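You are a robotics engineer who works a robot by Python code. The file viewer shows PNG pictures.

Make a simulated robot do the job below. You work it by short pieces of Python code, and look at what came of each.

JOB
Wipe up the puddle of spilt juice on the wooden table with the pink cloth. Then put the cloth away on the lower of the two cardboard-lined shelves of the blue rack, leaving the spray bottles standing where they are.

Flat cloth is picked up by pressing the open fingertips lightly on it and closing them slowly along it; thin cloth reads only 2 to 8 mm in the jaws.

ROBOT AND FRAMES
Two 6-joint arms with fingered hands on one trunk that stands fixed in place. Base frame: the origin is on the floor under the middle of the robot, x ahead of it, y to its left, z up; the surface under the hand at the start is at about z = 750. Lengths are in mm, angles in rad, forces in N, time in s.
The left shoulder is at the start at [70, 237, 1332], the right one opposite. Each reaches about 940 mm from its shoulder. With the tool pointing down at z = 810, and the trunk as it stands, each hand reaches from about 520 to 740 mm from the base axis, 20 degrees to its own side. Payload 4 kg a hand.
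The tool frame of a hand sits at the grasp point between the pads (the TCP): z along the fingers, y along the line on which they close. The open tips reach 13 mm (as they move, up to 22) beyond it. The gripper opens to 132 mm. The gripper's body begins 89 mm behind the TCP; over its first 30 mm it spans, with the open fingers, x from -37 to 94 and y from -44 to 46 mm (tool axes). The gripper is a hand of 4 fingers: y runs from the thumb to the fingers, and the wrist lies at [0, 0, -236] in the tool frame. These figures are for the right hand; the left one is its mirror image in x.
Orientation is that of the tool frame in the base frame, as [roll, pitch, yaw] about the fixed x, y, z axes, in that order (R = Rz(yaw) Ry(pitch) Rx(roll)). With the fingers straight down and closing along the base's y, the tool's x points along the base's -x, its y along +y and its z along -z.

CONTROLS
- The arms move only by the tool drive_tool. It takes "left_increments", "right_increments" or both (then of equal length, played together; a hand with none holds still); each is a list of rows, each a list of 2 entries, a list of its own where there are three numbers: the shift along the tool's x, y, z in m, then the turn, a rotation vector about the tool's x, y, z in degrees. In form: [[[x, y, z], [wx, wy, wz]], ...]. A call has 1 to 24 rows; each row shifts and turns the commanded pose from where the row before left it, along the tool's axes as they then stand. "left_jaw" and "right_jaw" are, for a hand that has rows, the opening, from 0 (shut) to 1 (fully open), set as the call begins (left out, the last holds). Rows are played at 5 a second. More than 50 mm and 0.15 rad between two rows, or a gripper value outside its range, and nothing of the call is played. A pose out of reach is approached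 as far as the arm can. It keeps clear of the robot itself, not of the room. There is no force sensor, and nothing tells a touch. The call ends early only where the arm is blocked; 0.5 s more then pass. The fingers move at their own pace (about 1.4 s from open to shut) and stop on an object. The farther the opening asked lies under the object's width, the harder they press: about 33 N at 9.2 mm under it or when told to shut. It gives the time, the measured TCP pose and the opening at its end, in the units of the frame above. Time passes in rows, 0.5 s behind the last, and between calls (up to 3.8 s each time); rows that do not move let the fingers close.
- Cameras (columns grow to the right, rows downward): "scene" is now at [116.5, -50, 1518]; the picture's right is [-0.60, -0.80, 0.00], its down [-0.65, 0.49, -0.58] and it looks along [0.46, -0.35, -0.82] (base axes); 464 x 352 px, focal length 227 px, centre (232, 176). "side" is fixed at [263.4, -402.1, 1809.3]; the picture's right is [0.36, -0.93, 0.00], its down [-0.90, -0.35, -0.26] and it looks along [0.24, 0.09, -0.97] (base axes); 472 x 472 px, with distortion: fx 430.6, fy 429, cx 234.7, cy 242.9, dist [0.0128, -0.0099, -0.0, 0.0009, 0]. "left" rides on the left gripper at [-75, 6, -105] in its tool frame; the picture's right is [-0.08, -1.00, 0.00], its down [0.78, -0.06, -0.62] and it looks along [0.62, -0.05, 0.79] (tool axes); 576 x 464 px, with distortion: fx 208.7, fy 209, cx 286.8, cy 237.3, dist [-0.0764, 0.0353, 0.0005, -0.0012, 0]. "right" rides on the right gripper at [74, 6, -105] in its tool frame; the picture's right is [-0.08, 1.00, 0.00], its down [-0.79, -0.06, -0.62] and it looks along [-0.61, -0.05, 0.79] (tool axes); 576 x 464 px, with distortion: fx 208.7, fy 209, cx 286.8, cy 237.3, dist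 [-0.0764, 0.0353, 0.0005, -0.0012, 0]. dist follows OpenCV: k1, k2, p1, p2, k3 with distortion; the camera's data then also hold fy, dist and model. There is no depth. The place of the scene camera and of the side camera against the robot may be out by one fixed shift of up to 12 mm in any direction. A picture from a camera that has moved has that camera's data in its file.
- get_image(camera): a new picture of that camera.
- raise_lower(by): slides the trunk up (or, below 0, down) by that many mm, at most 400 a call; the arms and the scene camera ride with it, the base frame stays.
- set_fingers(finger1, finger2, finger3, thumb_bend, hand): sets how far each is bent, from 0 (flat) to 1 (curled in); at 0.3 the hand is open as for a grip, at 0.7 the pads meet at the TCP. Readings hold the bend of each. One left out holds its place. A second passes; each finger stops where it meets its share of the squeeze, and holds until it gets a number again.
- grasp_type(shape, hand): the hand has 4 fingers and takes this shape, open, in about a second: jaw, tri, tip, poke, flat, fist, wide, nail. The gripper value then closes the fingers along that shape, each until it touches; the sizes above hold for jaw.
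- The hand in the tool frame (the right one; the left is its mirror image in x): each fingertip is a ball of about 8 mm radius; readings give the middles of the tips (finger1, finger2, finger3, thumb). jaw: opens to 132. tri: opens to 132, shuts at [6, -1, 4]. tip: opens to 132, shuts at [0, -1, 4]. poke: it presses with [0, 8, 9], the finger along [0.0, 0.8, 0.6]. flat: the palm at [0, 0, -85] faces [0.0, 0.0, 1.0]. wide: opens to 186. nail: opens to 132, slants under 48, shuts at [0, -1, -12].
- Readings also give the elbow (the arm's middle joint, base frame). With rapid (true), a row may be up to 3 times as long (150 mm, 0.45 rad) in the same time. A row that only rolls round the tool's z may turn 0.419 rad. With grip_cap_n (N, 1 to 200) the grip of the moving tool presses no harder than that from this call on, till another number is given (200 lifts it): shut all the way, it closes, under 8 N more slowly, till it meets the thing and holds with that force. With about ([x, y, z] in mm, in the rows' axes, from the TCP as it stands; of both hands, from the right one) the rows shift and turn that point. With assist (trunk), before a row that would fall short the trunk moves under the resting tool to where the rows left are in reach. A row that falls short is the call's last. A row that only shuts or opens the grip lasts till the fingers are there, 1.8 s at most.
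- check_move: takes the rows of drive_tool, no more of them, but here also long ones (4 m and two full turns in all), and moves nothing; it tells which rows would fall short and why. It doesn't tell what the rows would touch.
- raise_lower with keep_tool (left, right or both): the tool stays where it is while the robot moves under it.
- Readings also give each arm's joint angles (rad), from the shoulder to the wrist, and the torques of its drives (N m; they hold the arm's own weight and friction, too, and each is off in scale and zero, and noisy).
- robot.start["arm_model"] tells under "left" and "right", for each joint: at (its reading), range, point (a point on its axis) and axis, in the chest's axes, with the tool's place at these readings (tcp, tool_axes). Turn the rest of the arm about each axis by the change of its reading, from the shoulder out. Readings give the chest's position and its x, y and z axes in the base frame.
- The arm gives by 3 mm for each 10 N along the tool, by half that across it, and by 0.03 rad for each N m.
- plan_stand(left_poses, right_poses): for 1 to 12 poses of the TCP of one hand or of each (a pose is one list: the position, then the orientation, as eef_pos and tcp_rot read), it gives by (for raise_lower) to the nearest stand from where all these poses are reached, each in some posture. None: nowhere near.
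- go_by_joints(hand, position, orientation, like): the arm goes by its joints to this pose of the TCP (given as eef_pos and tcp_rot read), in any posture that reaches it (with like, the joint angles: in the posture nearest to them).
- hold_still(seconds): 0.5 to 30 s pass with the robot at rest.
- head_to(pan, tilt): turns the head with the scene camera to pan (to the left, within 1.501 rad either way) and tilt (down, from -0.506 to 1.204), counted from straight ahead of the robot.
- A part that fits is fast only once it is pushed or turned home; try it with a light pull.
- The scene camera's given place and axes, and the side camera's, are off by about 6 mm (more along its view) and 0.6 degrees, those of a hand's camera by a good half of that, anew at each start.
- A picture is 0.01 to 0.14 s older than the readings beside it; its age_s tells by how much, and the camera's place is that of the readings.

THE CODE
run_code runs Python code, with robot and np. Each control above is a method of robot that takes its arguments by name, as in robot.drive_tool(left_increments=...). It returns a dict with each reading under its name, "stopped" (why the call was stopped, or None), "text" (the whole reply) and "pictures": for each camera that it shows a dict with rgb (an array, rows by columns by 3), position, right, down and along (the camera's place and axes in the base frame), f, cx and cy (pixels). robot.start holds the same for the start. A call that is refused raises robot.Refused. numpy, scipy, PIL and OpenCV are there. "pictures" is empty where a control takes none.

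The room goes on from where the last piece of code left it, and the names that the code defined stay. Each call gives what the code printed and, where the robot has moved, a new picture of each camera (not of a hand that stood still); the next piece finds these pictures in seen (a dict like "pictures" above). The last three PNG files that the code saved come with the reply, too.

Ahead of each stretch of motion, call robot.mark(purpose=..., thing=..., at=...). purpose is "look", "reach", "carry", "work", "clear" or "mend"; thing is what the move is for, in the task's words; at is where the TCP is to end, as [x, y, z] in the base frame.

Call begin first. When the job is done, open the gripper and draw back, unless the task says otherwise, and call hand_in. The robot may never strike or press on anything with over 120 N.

Request:
begin()

```text
The code runs in /workdir/runs/start0.
time_s: 0.0
left_eef_pos: [698.9, 236.0, 948.2]
left_tcp_rot: [3.141, -0.001, 3.142]
left_finger_gap: 131.9
left_shape: jaw
left_bend: [0.3, 0.3, 0.3, 0.3]
left_fingertips: [[-23.1, 74.1, 4.4], [0.1, 74.3, 5.9], [22.8, 73.9, 5.3], [-0.7, -75.9, 4.5]]
left_joint angles: [0.859, 0.0, 0.0, 0.993, 0.0, -1.85, 1.571]
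left_joint torques: [23.65, -0.23, -0.79, 8.13, 0.24, 0.01, -0.15]
left_elbow: [359.8, 236.6, 1121.2]
right_eef_pos: [378.5, -438.7, 954.5]
right_tcp_rot: [3.14, -0.001, -3.141]
right_finger_gap: 132.1
right_shape: jaw
right_bend: [0.3, 0.3, 0.3, 0.3]
right_fingertips: [[22.7, 73.8, 5.1], [0.3, 73.8, 5.9], [-23.1, 74.2, 5.5], [0.1, -75.4, 3.8]]
right_joint angles: [-0.487, 1.663, 0.0, 2.128, -1.77, 1.114, 2.196]
right_joint torques: [8.69, 13.87, -0.27, 0.5, 0.12, -0.06, 0.01]
right_elbow: [112.8, -594.7, 1347.2]
trunk travel left (down, up): [-814.0, 126.0]
chest position: [-0.3, 1.0, 1331.5]
chest axes: [[1.0, -0.0003, -0.0003], [0.0003, 1.0, 0.0001], [0.0003, -0.0001, 1.0]]
head pan, tilt: [-0.648, 0.955]
at 0 s; pictures: scene, right, left, side
```

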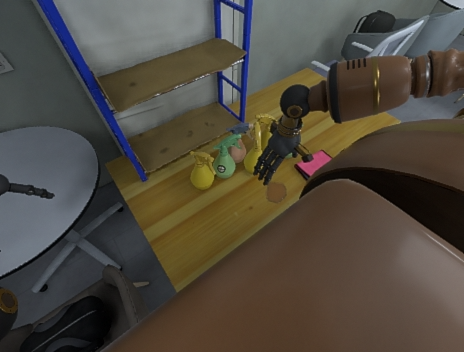

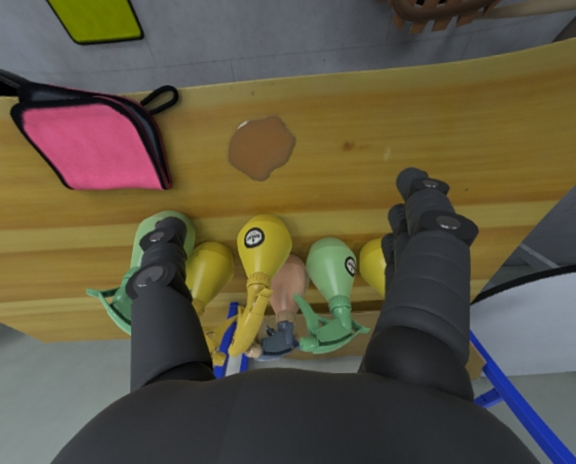

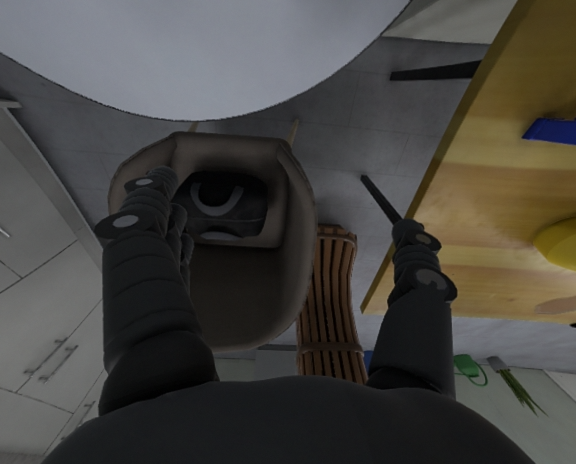

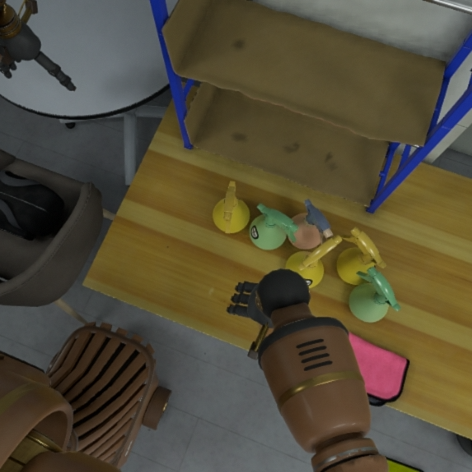

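```python
from PIL import Image
import cv2, json
S=robot.start
print(S.keys())
for k,p in S['pictures'].items():
    print(k,{a:(np.round(b,4).tolist() if not isinstance(b,str) else b) for a,b in p.items() if a!='rgb'})
print(S['arm_model'])
def up(p,name,box=None,s=3):
    im=Image.fromarray(np.asarray(p['rgb']).astype(np.uint8))
    if box: im=im.crop(box)
    im=im.resize((int(im.width*s),int(im.height*s)),Image.BICUBIC); im.save(name)
up(S['pictures']['scene'],'scene.png',(60,0,400,280),4)
up(S['pictures']['side'],'side.png',None,2.5)
up(S['pictures']['right'],'right.png',None,2.2)
```

```text
dict_keys(['stopped', 'text', 'time_s', 'left_eef_pos', 'left_tcp_rot', 'left_finger_gap', 'left_shape', 'left_bend', 'left_fingertips', 'left_joint angles', 'left_joint torques', 'left_elbow', 'right_eef_pos', 'right_tcp_rot', 'right_finger_gap', 'right_shape', 'right_bend', 'right_fingertips', 'right_joint angles', 'right_joint torques', 'right_elbow', 'trunk travel left (down, up)', 'chest position', 'chest axes', 'head pan, tilt', 'pictures', 'arm_model'])
scene {'position': [116.5, -50.0, 1518.0], 'right': [-0.6032, -0.7976, 0.0001], 'down': [-0.6513, 0.4925, -0.5773], 'along': [0.4604, -0.3483, -0.8166], 'f': 226.7, 'cx': 232.0, 'cy': 176.0, 'age_s': 0.102}
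right {'position': [303.2, -434.8, 1059.4], 'right': [0.0771, 0.997, 0.0009], 'down': [0.7853, -0.0613, 0.6161], 'along': [0.6144, -0.0468, -0.7876], 'f': 208.7, 'cx': 286.8, 'cy': 237.3, 'fy': 209.0, 'dist': [-0.0764, 0.0353, 0.0005, -0.0012, 0.0], 'model': 'radial', 'age_s': 0.074}
left {'position': [773.7, 242.3, 1052.6], 'right': [0.0766, -0.9971, 0.0008], 'down': [-0.7841, -0.0597, 0.6178], 'along': [-0.6159, -0.0479, -0.7864], 'f': 208.7, 'cx': 286.8, 'cy': 237.3, 'fy': 209.0, 'dist': [-0.0764, 0.0353, 0.0005, -0.0012, 0.0], 'model': 'radial', 'age_s': 0.081}
side {'position': [263.4, -402.1, 1809.3], 'right': [0.365, -0.931, 0.0], 'down': [-0.8999, -0.3528, -0.2563], 'along': [0.2386, 0.0935, -0.9666], 'f': 430.6, 'cx': 234.7, 'cy': 242.9, 'fy': 429.0, 'dist': [0.0128, -0.0099, -0.0, 0.0009, 0.0], 'model': 'radial', 'age_s': 0.087}
{'left': {'at': [0.85835, -0.00017, 0.0, 0.99222, -0.00035, -1.85057, 1.57045], 'range': [[-1.15192, 2.96706], [-0.40143, 2.56563], [0.0, 0.0], [0.03491, 2.51327], [-2.86234, 2.86234], [-2.00713, 2.00713], [-3.00197, 3.00197]], 'point': [[69.6, 163.9, 0.3], [69.6, 236.8, 0.3], [151.0, 236.8, -70.0], [361.3, 236.7, -210.2], [475.0, 236.7, -210.1], [698.2, 236.7, -145.8], [698.3, 236.7, -200.8]], 'axis': [[0.0, -1.0, 0.0001], [0.6534, 0.0001, 0.757], [0.0, 0.0, 0.0], [-0.0001, -1.0, 0.0002], [-0.961, 0.0001, -0.2766], [0.0, -1.0, -0.0002], [-0.0004, -0.0002, 1.0]], 'slides': [False, False, False, False, False, False, False], 'tcp': [698.3, 236.8, -382.2], 'tool_axes': [[-1.0, 0.0004, -0.0004], [0.0004, 1.0, 0.0002], [0.0004, 0.0002, -1.0]]}, 'right': {'at': [-0.4873, 1.664, 0.0, 2.12703, -1.76924, 1.11387, 2.19597], 'range': [[-1.15192, 2.96706], [-0.40143, 2.56563], [0.0, 0.0], [0.03491, 2.51327], [-2.86234, 2.86234], [-2.00713, 2.00713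], [-3.00197, 3.00197]], 'point': [[69.6, -163.7, 0.3], [69.6, -236.6, 0.3], [74.2, -343.7, 9.1], [112.8, -593.5, 15.1], [208.1, -562.4, -38.6], [377.1, -440.3, -141.0], [377.1, -440.3, -196.0]], 'axis': [[0.0, -1.0, 0.0001], [-0.8838, 0.0, 0.4679], [0.0, 0.0, 0.0], [0.4659, 0.0931, 0.8799], [0.7275, 0.5257, -0.4408], [-0.5855, 0.8106, 0.0004], [0.0001, 0.0005, -1.0]], 'slides': [False, False, False, False, False, False, False], 'tcp': [377.1, -440.2, -377.3], 'tool_axes': [[-1.0, -0.0003, -0.0001], [-0.0003, 1.0, 0.0005], [0.0001, 0.0005, -1.0]]}}
at 0 s; pictures: scene.png, side.png, right.png
```

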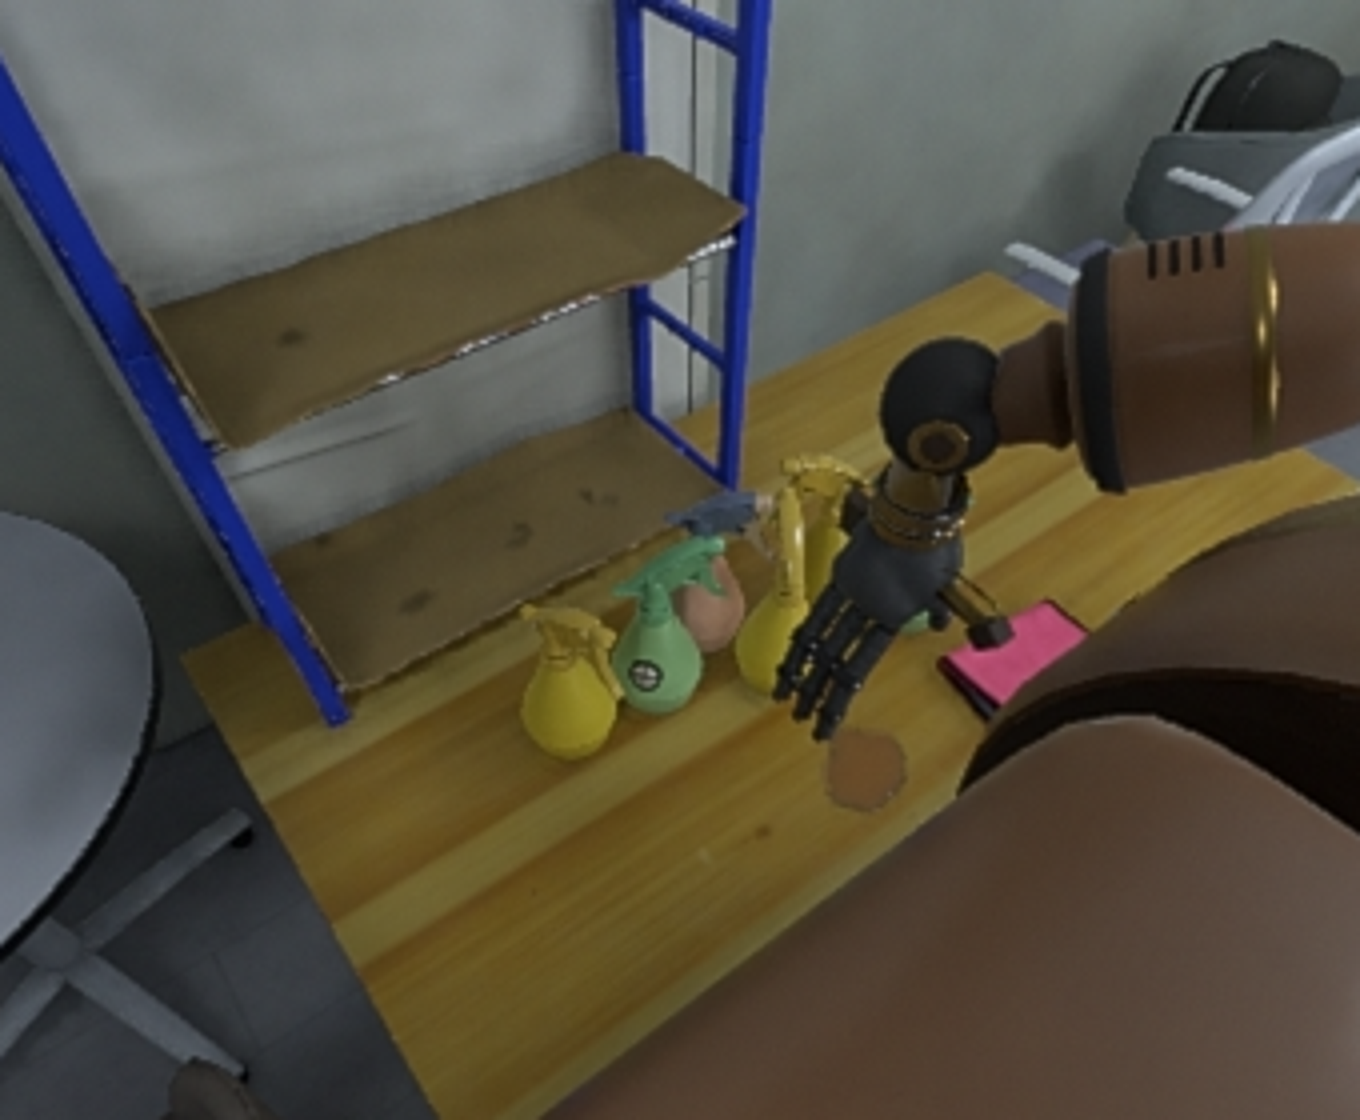

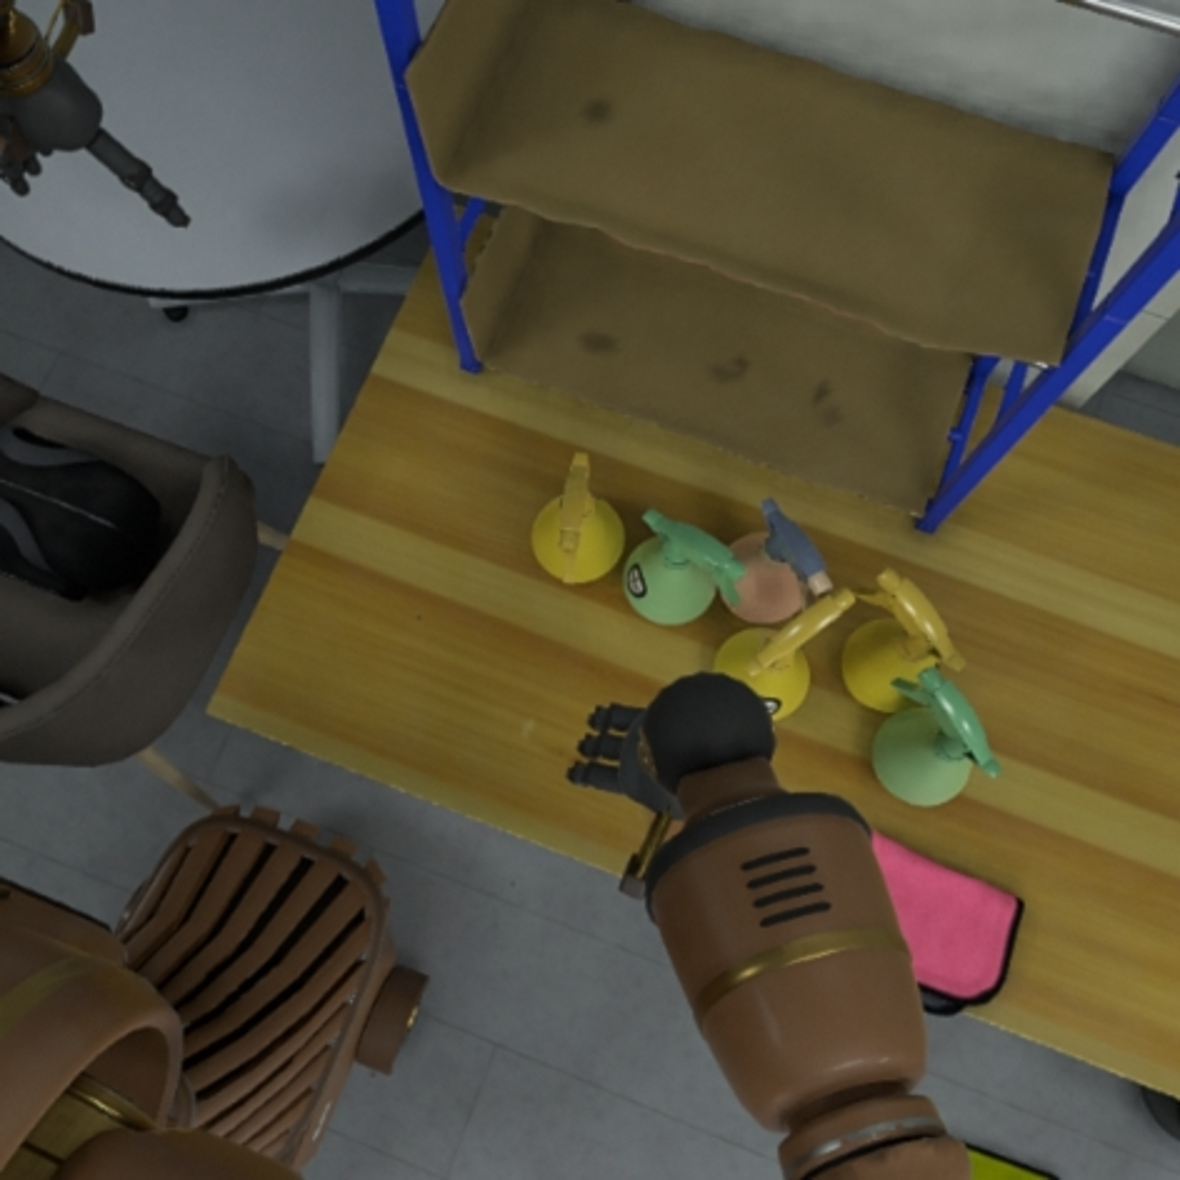

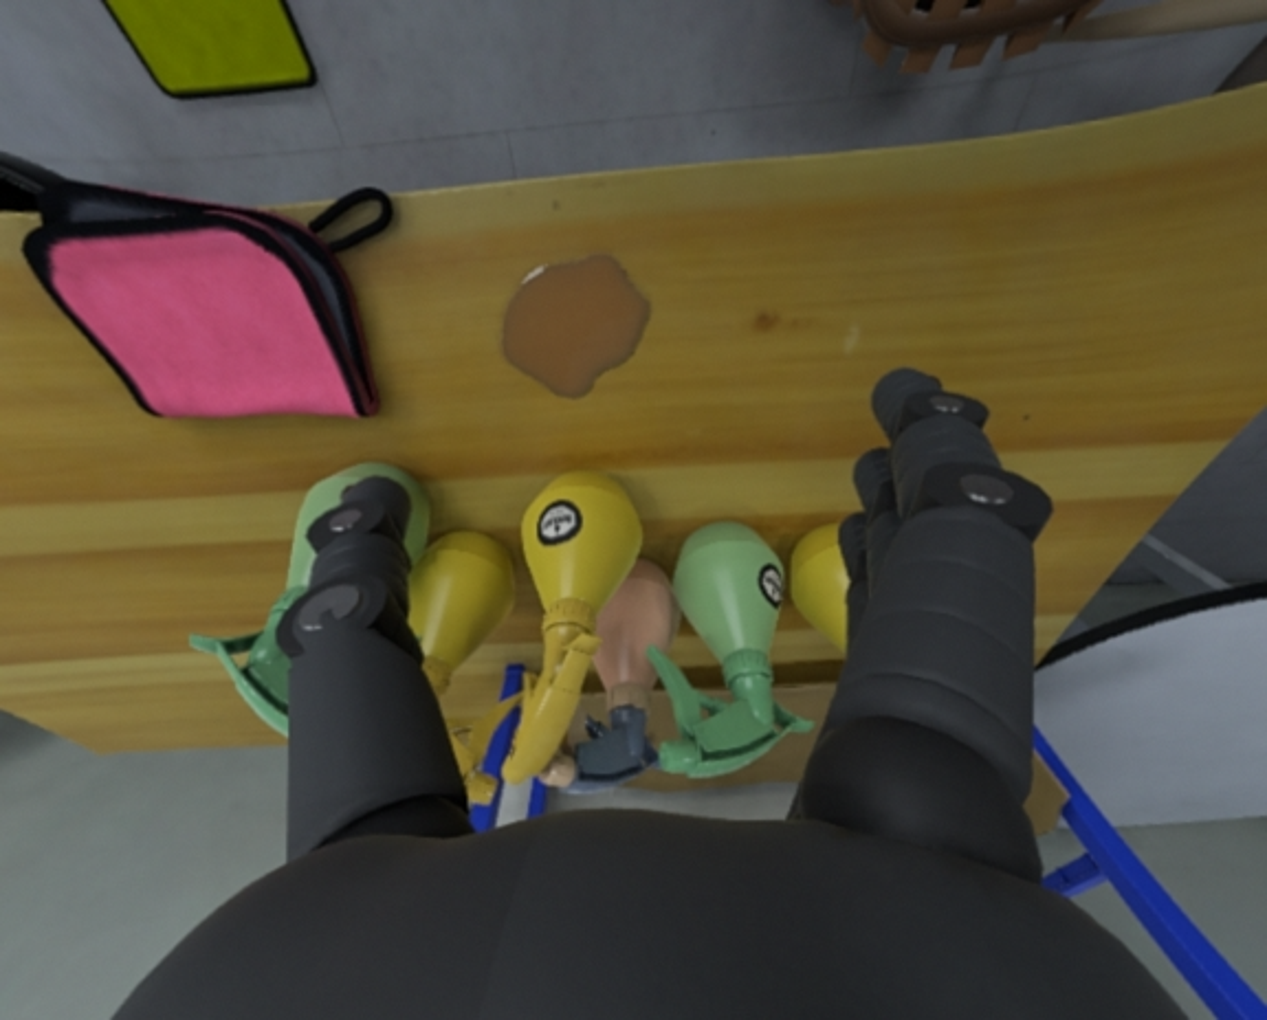

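```python
from scipy.spatial.transform import Rotation as Rot
def KD(p):
    K=np.array([[p['f'],0,p['cx']],[0,p.get('fy',p['f']),p['cy']],[0,0,1.]])
    return K,np.array(p.get('dist',[0,0,0,0,0]),float)
def ray(p,u,v):
    K,D=KD(p)
    x,y=cv2.undistortPointsIter(np.array([[[u,v]]],float),K,D,None,None,(3,100,1e-9))[0,0]
    d=x*np.array(p['right'])+y*np.array(p['down'])+np.array(p['along'])
    return np.array(p['position'],float),d/np.linalg.norm(d)
def onz(p,u,v,z):
    o,d=ray(p,u,v); return o+d*(z-o[2])/d[2]
def proj(p,P):
    K,D=KD(p); P=np.atleast_2d(np.array(P,float))-np.array(p['position'])
    C=np.stack([P@np.array(p['right']),P@np.array(p['down']),P@np.array(p['along'])],1)
    return cv2.projectPoints(C,np.zeros(3),np.zeros(3),K,D)[0][:,0]
def tri(*obs):
    A=np.zeros((3,3));b=np.zeros(3);rs=[]
    for p,u,v in obs:
        o,d=ray(p,u,v);M=np.eye(3)-np.outer(d,d);A+=M;b+=M@o;rs.append((o,M))
    X=np.linalg.solve(A,b)
    return np.round(X,1),[round(float(np.linalg.norm(M@(X-o))),1) for o,M in rs]
P0=S['pictures']; sc,sd,rt,lf=P0['scene'],P0['side'],P0['right'],P0['left']
def grid(p,name,box,s=6,step=10,pts=None):
    from PIL import ImageDraw
    im=Image.fromarray(np.asarray(p['rgb']).astype(np.uint8)).crop(box)
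    im=im.resize((int(im.width*s),int(im.height*s)),Image.BICUBIC)
    d=ImageDraw.Draw(im)
    for u in range((box[0]//step+1)*step,box[2],step):
        X=(u+.5-box[0])*s; d.line([(X,0),(X,8)],fill='white'); d.text((X+2,8),str(u),fill='white')
    for v in range((box[1]//step+1)*step,box[3],step):
        Y=(v+.5-box[1])*s; d.line([(0,Y),(8,Y)],fill='white'); d.text((10,Y-4),str(v),fill='white')
    if pts is not None:
        for u,v in proj(p,pts):
            X=(u+.5-box[0])*s;Y=(v+.5-box[1])*s; d.ellipse([X-3,Y-3,X+3,Y+3],outline='red')
    im.save(name)
# topdown ortho views at z=750
def ortho(p,z,xr=(200,1000),yr=(-900,100),s=1.2):
    xs=np.arange(xr[1],xr[0],-1/s);ys=np.arange(yr[1],yr[0],-1/s)
    X,Y=np.meshgrid(xs,ys,indexing='ij')
    Pp=np.stack([X.ravel(),Y.ravel(),np.full(X.size,z)],1)-np.array(p['position'])
    C=np.stack([Pp@np.array(p['right']),Pp@np.array(p['down']),Pp@np.array(p['along'])],1)
    K,D=KD(p);x=C[:,0]/C[:,2];y=C[:,1]/C[:,2];r2=x*x+y*y
    f=1+D[0]*r2+D[1]*r2*r2
    xd=x*f+2*D[2]*x*y+D[3]*(r2+2*x*x);yd=y*f+D[2]*(r2+2*y*y)+2*D[3]*x*y
    u=(K[0,0]*xd+K[0,2]);v=(K[1,1]*yd+K[1,2]);u[C[:,2]<=0]=-10
    im=cv2.remap(np.asarray(p['rgb']).astype(np.uint8),u.reshape(X.shape).astype(np.float32),v.reshape(X.shape).astype(np.float32),cv2.INTER_CUBIC)
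    im=np.ascontiguousarray(im)
    st=50 if xr[1]-xr[0]<=500 else 100
    for x in range(int(np.ceil(xr[0]/st)*st),xr[1],st):
        r=int((xr[1]-x)*s);cv2.line(im,(0,r),(im.shape[1],r),(255,255,255),1) ;cv2.putText(im,str(x),(2,r-2),0,.45,(255,255,255),1)
    for y in range(int(np.ceil(yr[0]/st)*st),yr[1],st):
        c=int((yr[1]-y)*s);cv2.line(im,(c,0),(c,im.shape[0]),(255,255,255),1);cv2.putText(im,str(y),(c+2,12),0,.45,(255,255,255),1)
    return im
for n,p in (('sc',sc),('sd',sd),('rt',rt)):
    Image.fromarray(ortho(p,750)).save('o_'+n+'.png')
```

```text
at 0 s; pictures: o_sc.png, o_sd.png, o_rt.png
```

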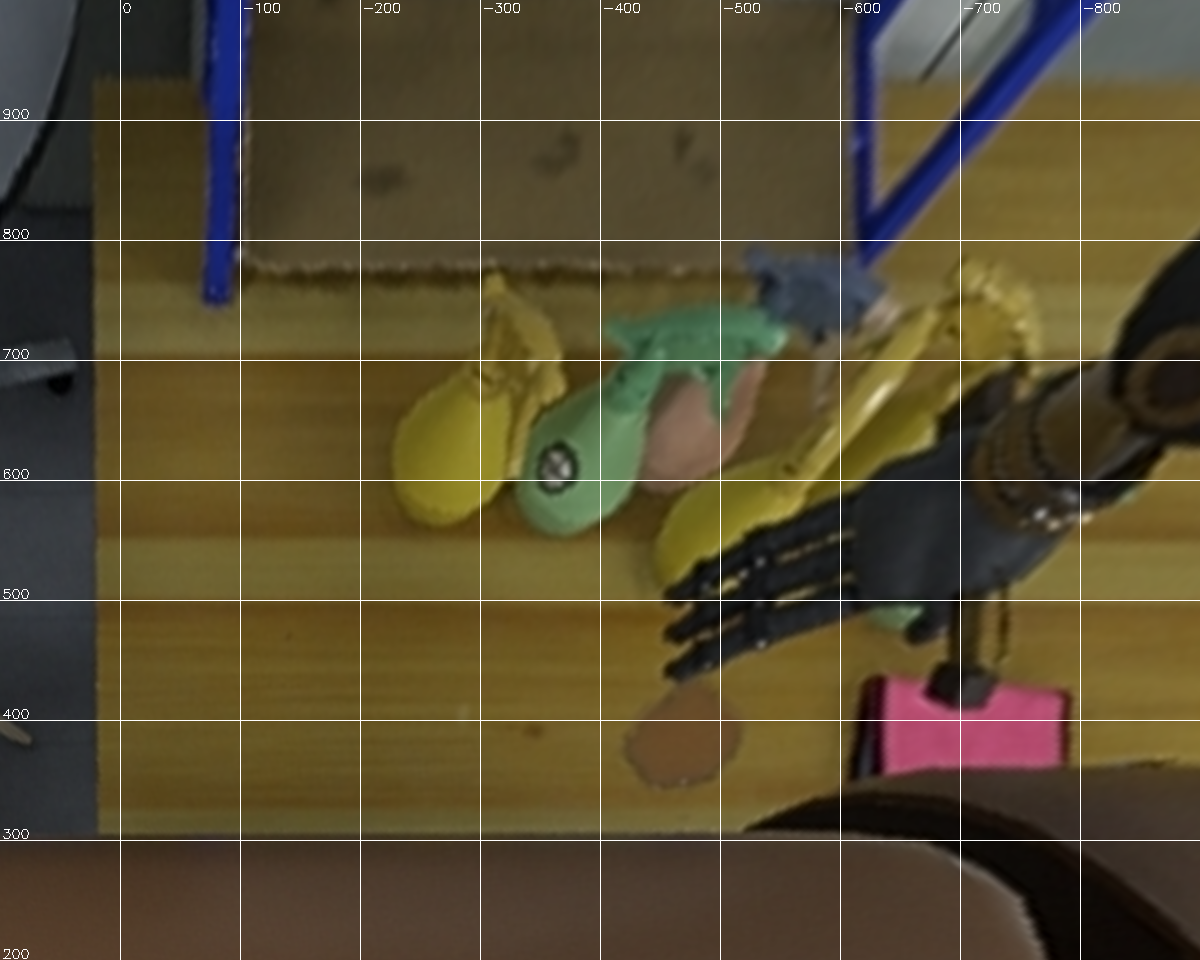

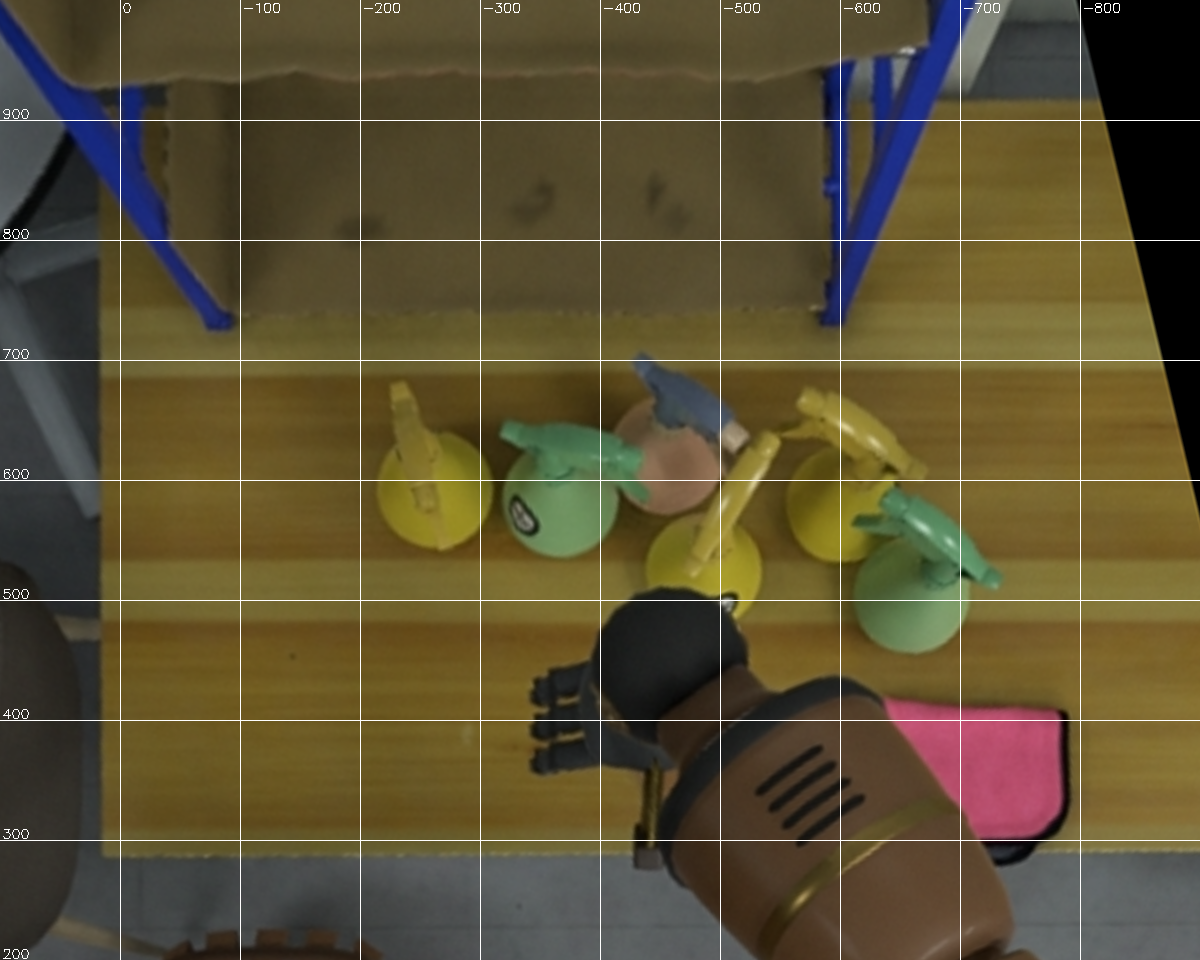

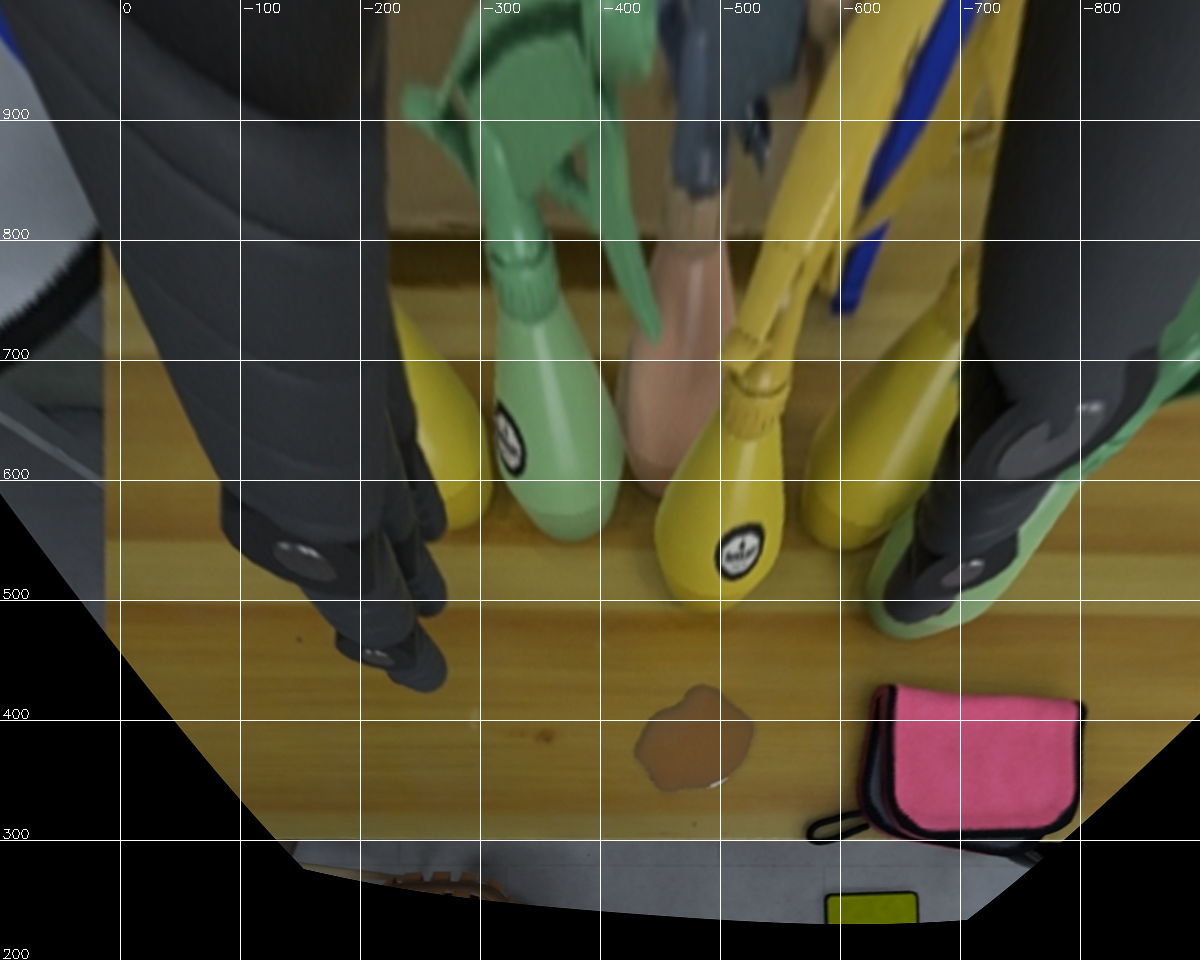

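```python
grid(rt,'a.png',(0,55,200,215),7)
grid(sd,'b.png',(320,310,440,420),9)
grid(sc,'c.png',(270,125,360,195),12)
```

```text
at 0 s; pictures: a.png, b.png, c.png
```

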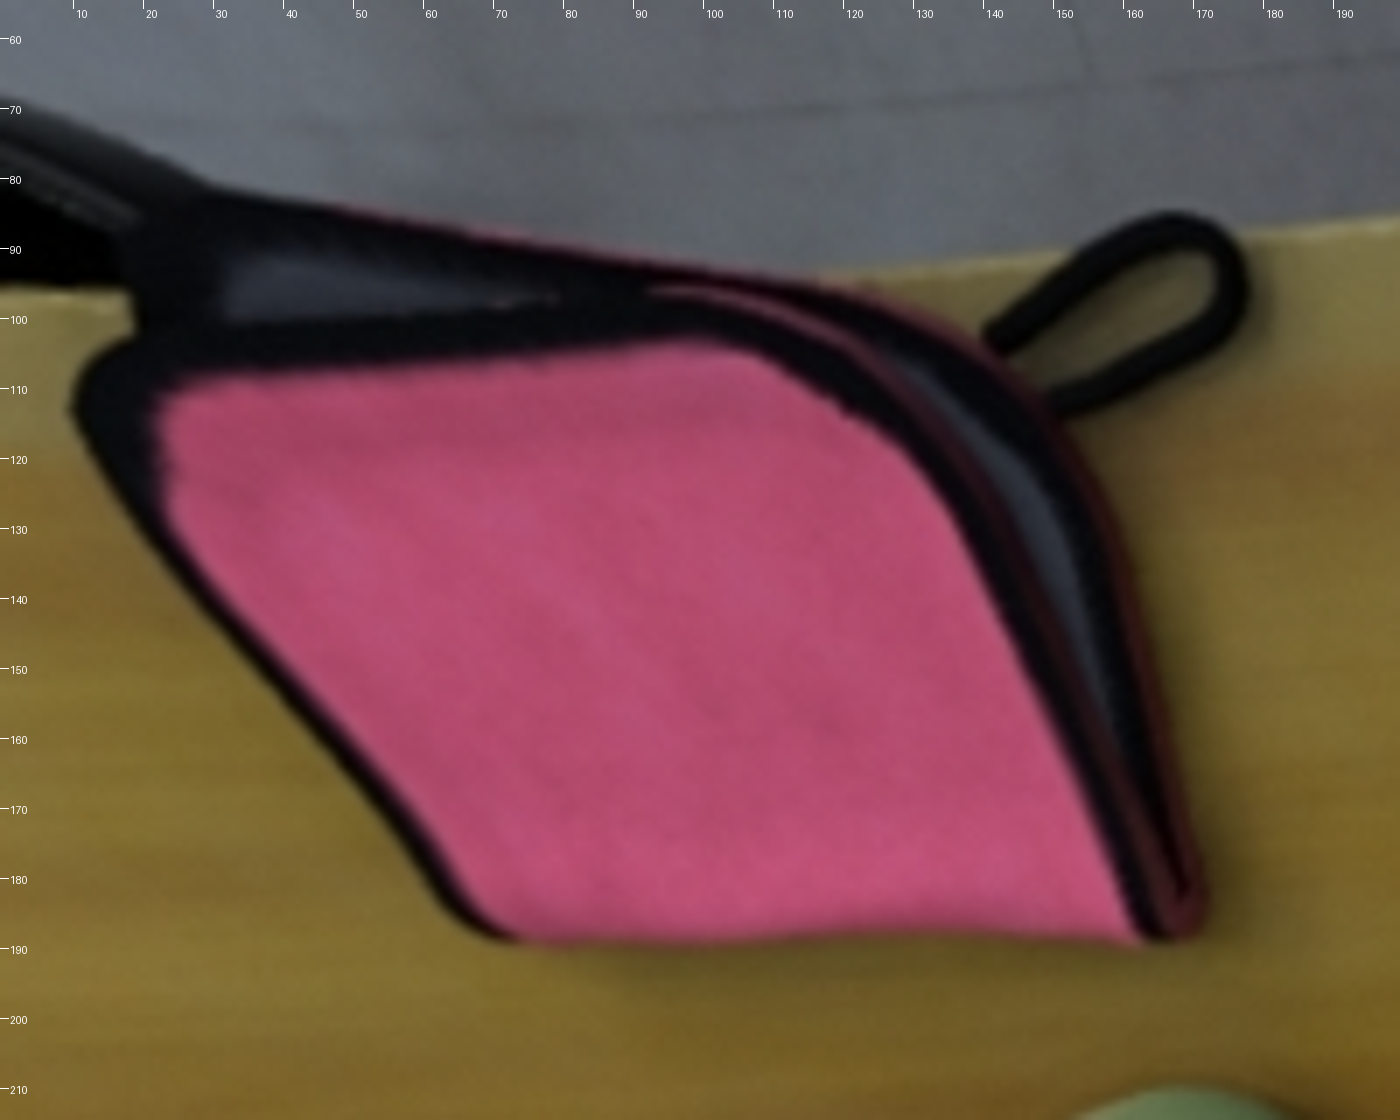

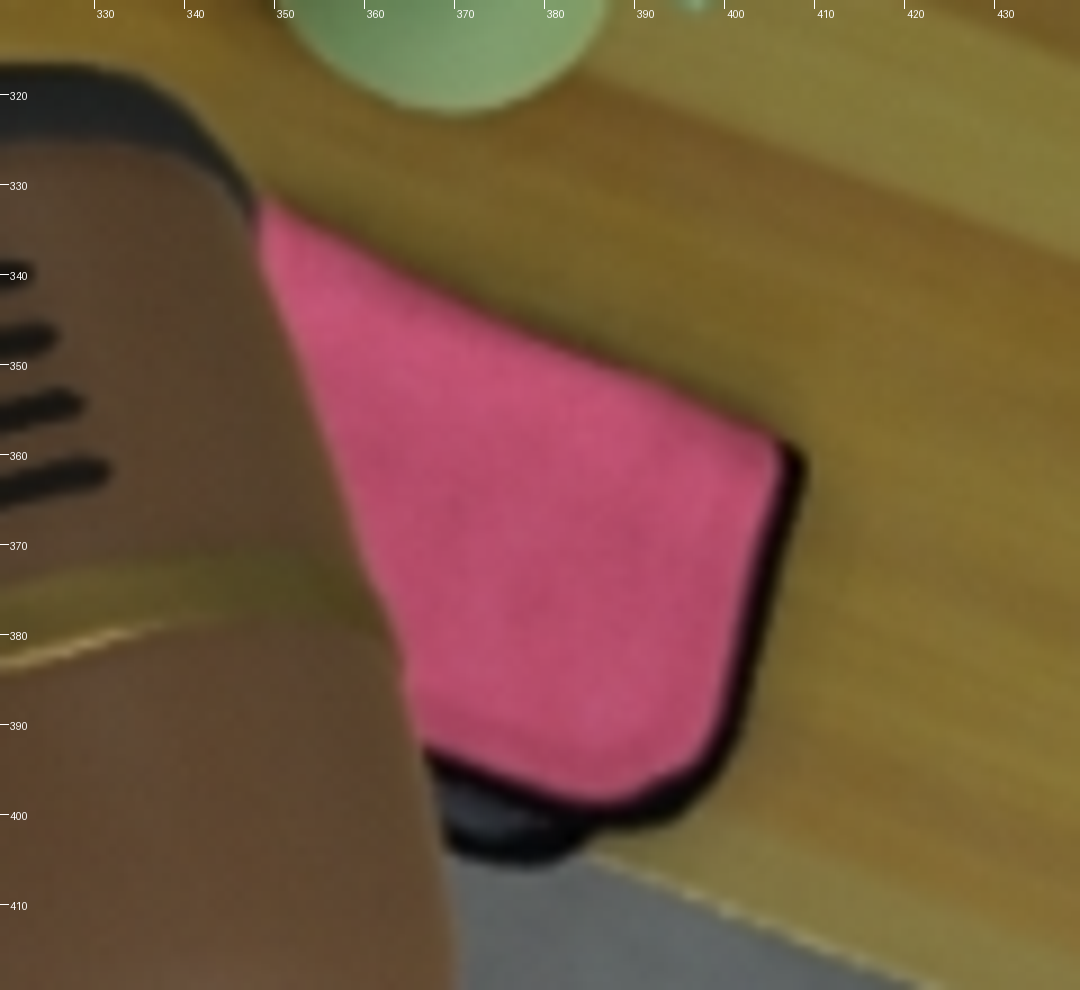

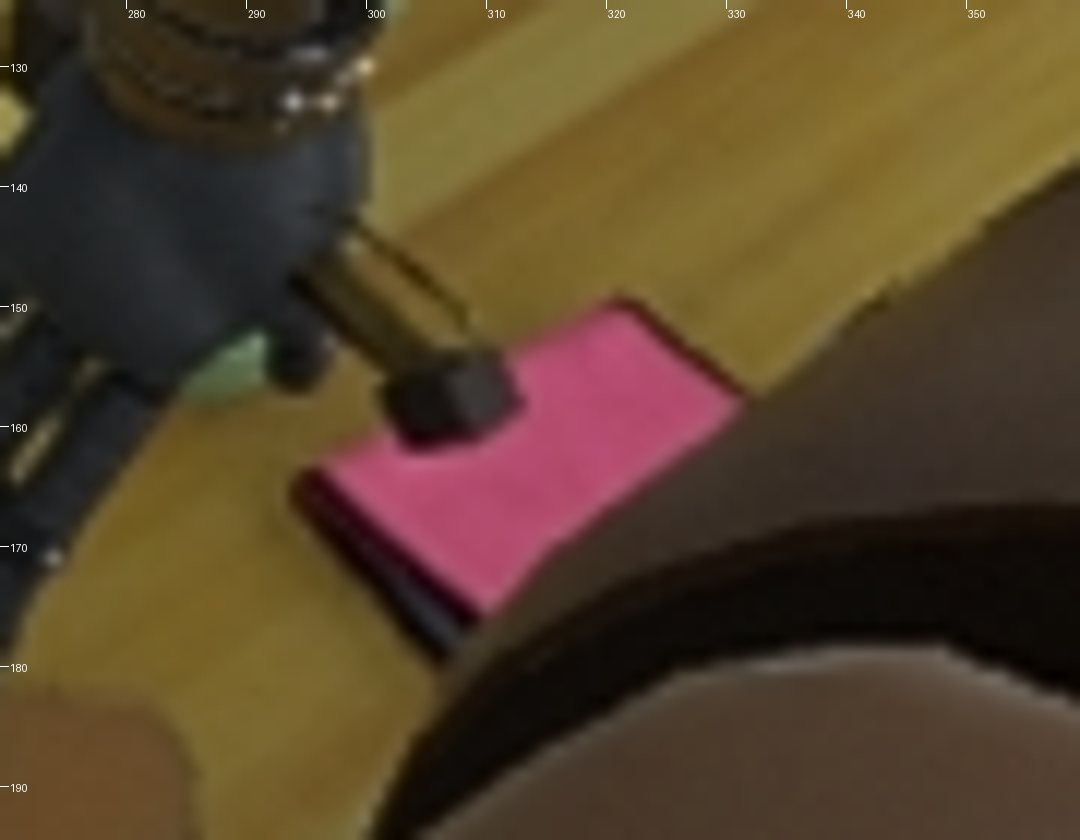

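```python
def Rm(r): return Rot.from_euler('xyz',r).as_matrix()
def tips(r,h='right'):
    return np.array(r[h+'_eef_pos'])+np.array(r[h+'_fingertips'])@Rm(r[h+'_tcp_rot']).T
T=np.vstack([tips(S),tips(S,'left')]);print(T.round(1))
grid(sd,'a.png',(70,120,290,360),5.5,pts=T)
grid(sc,'b.png',(90,60,310,230),6,pts=T)
grid(sd,'c.png',(0,0,240,170),6,pts=T)
```

```text
[[ 355.8 -364.9  949.5]
 [ 378.2 -364.9  948.7]
 [ 401.6 -364.5  949.1]
 [ 378.4 -514.1  950.6]
 [ 722.   310.1  943.8]
 [ 698.8  310.3  942.3]
 [ 676.1  309.9  943. ]
 [ 699.6  160.1  943.7]]
at 0 s; pictures: a.png, b.png, c.png
```

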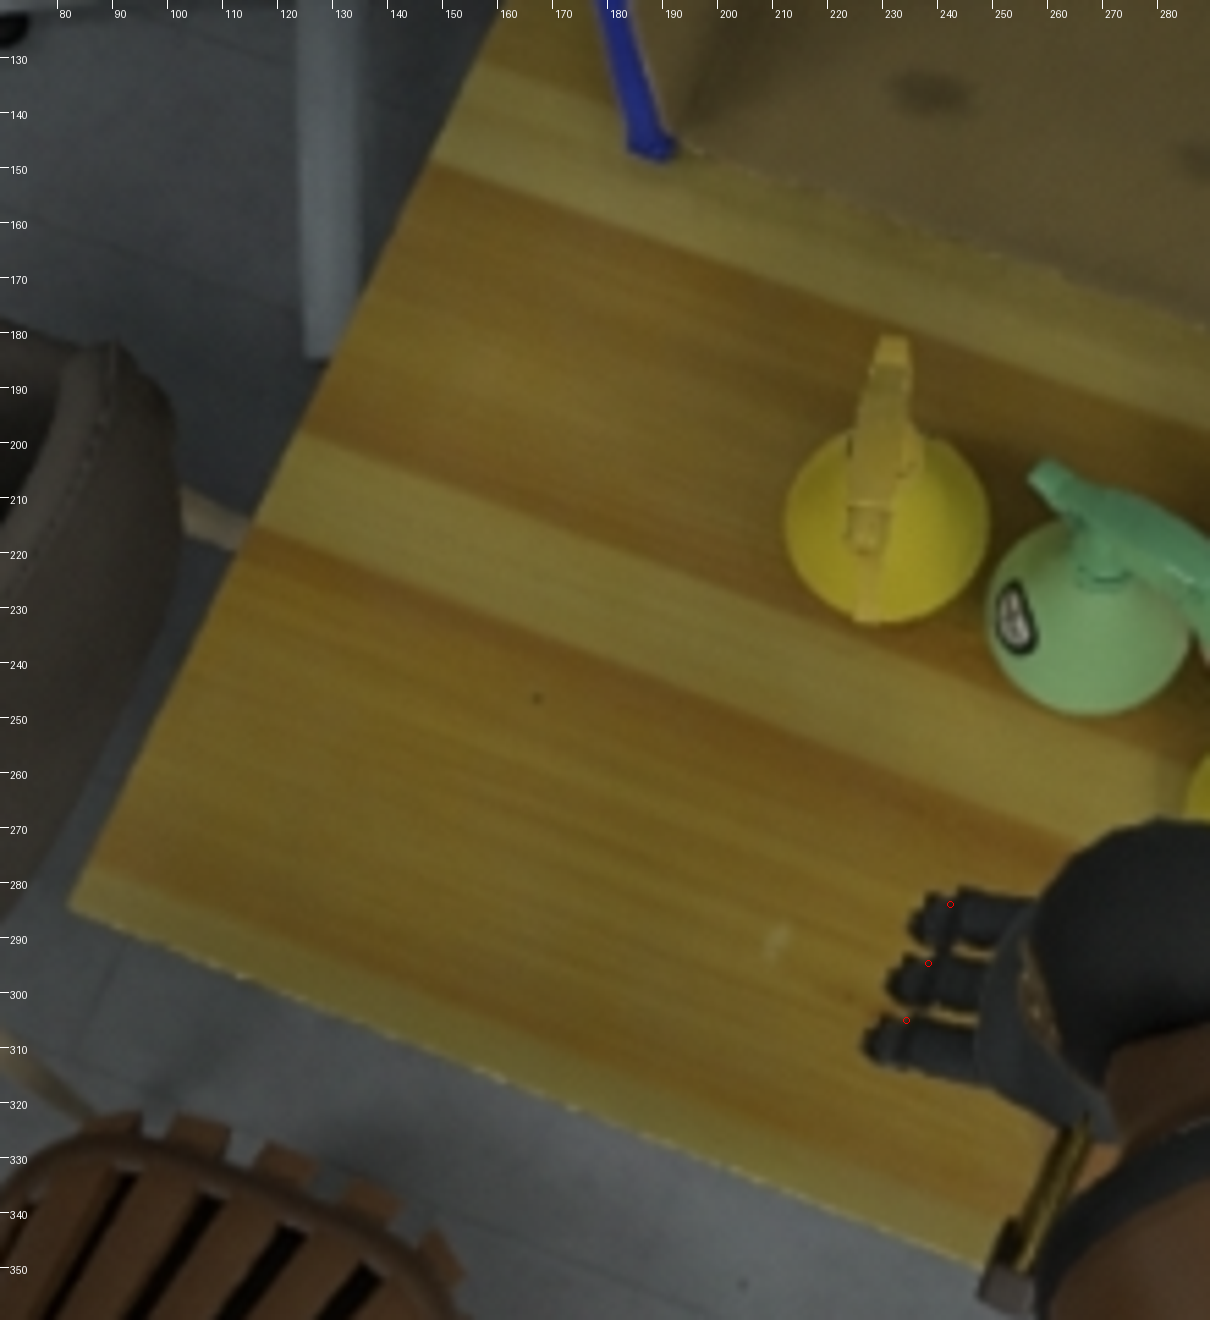

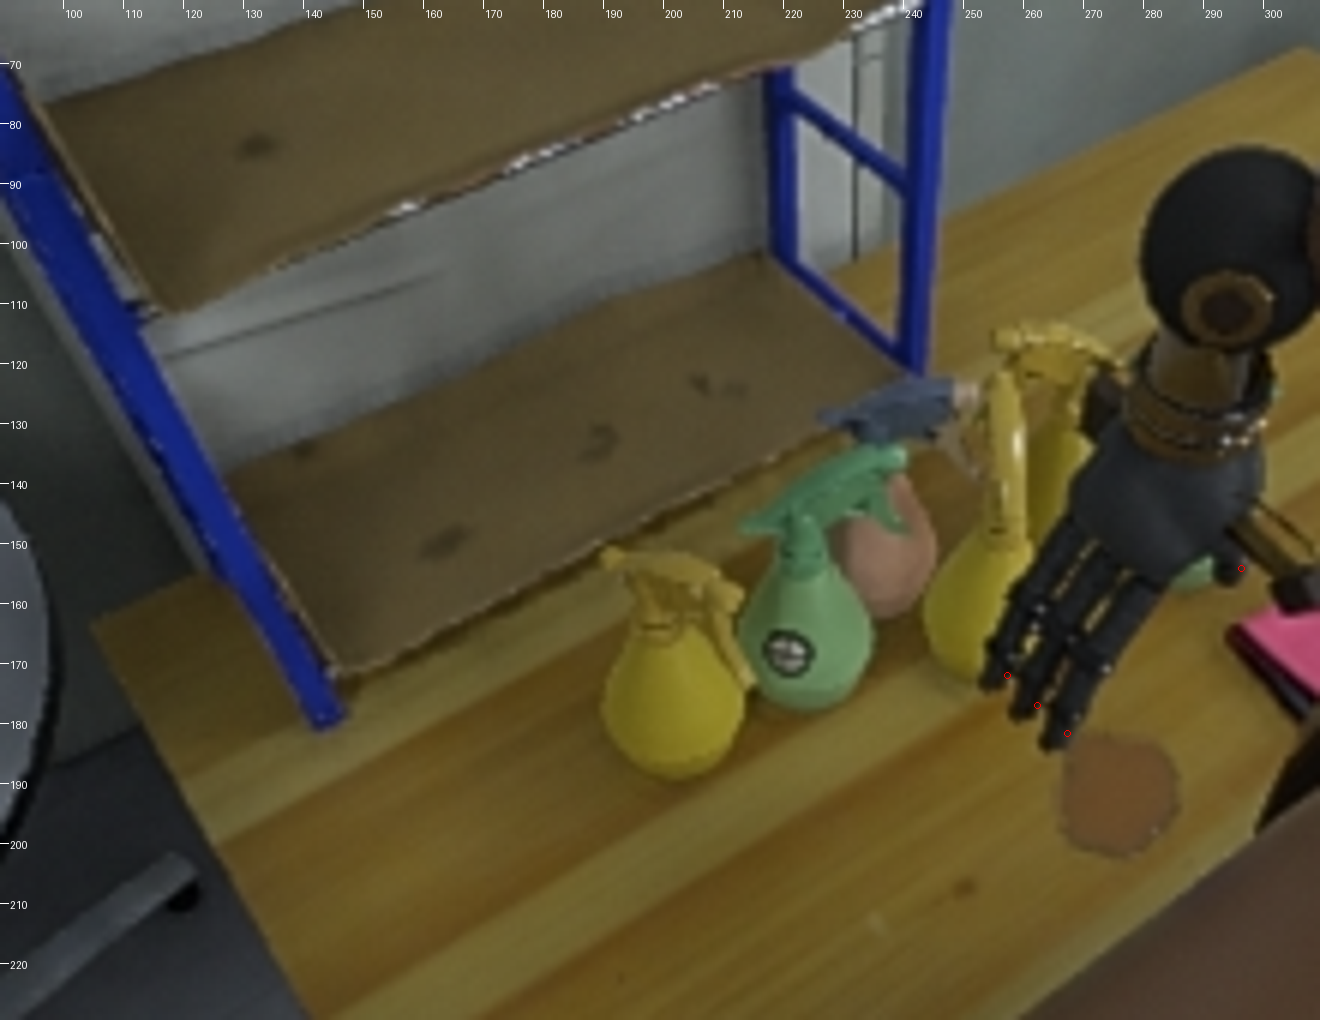

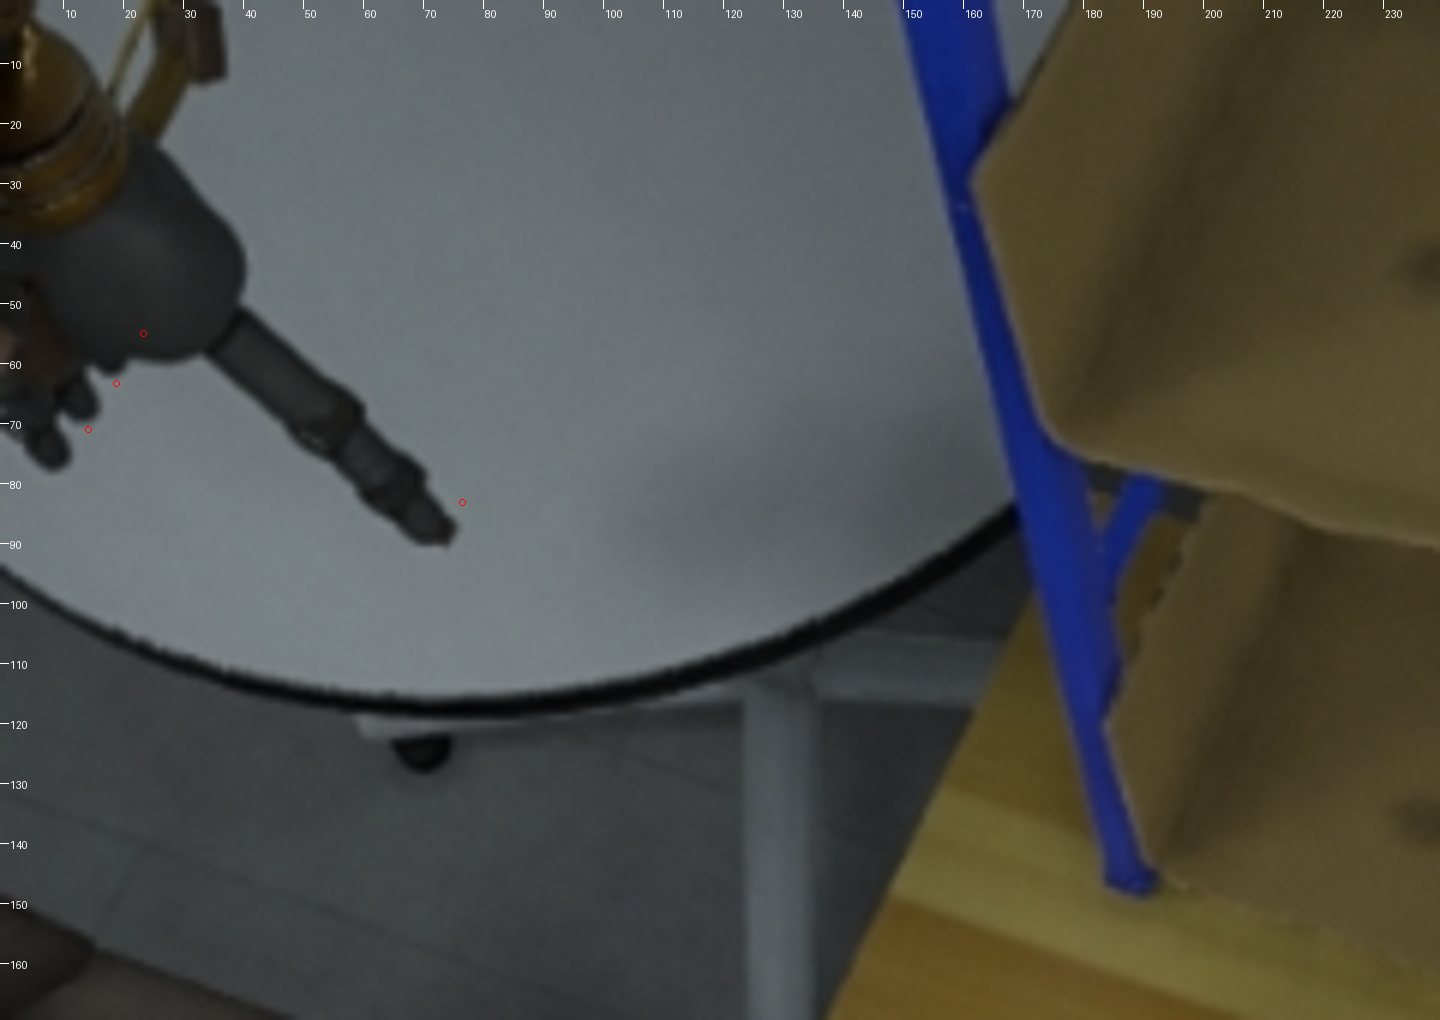

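```python
grid(rt,'a.png',(200,60,520,380),4.2)
grid(lf,'b.png',(340,0,576,340),4)
grid(sd,'c.png',(220,0,472,330),4.2)
```

```text
at 0 s; pictures: a.png, b.png, c.png
```

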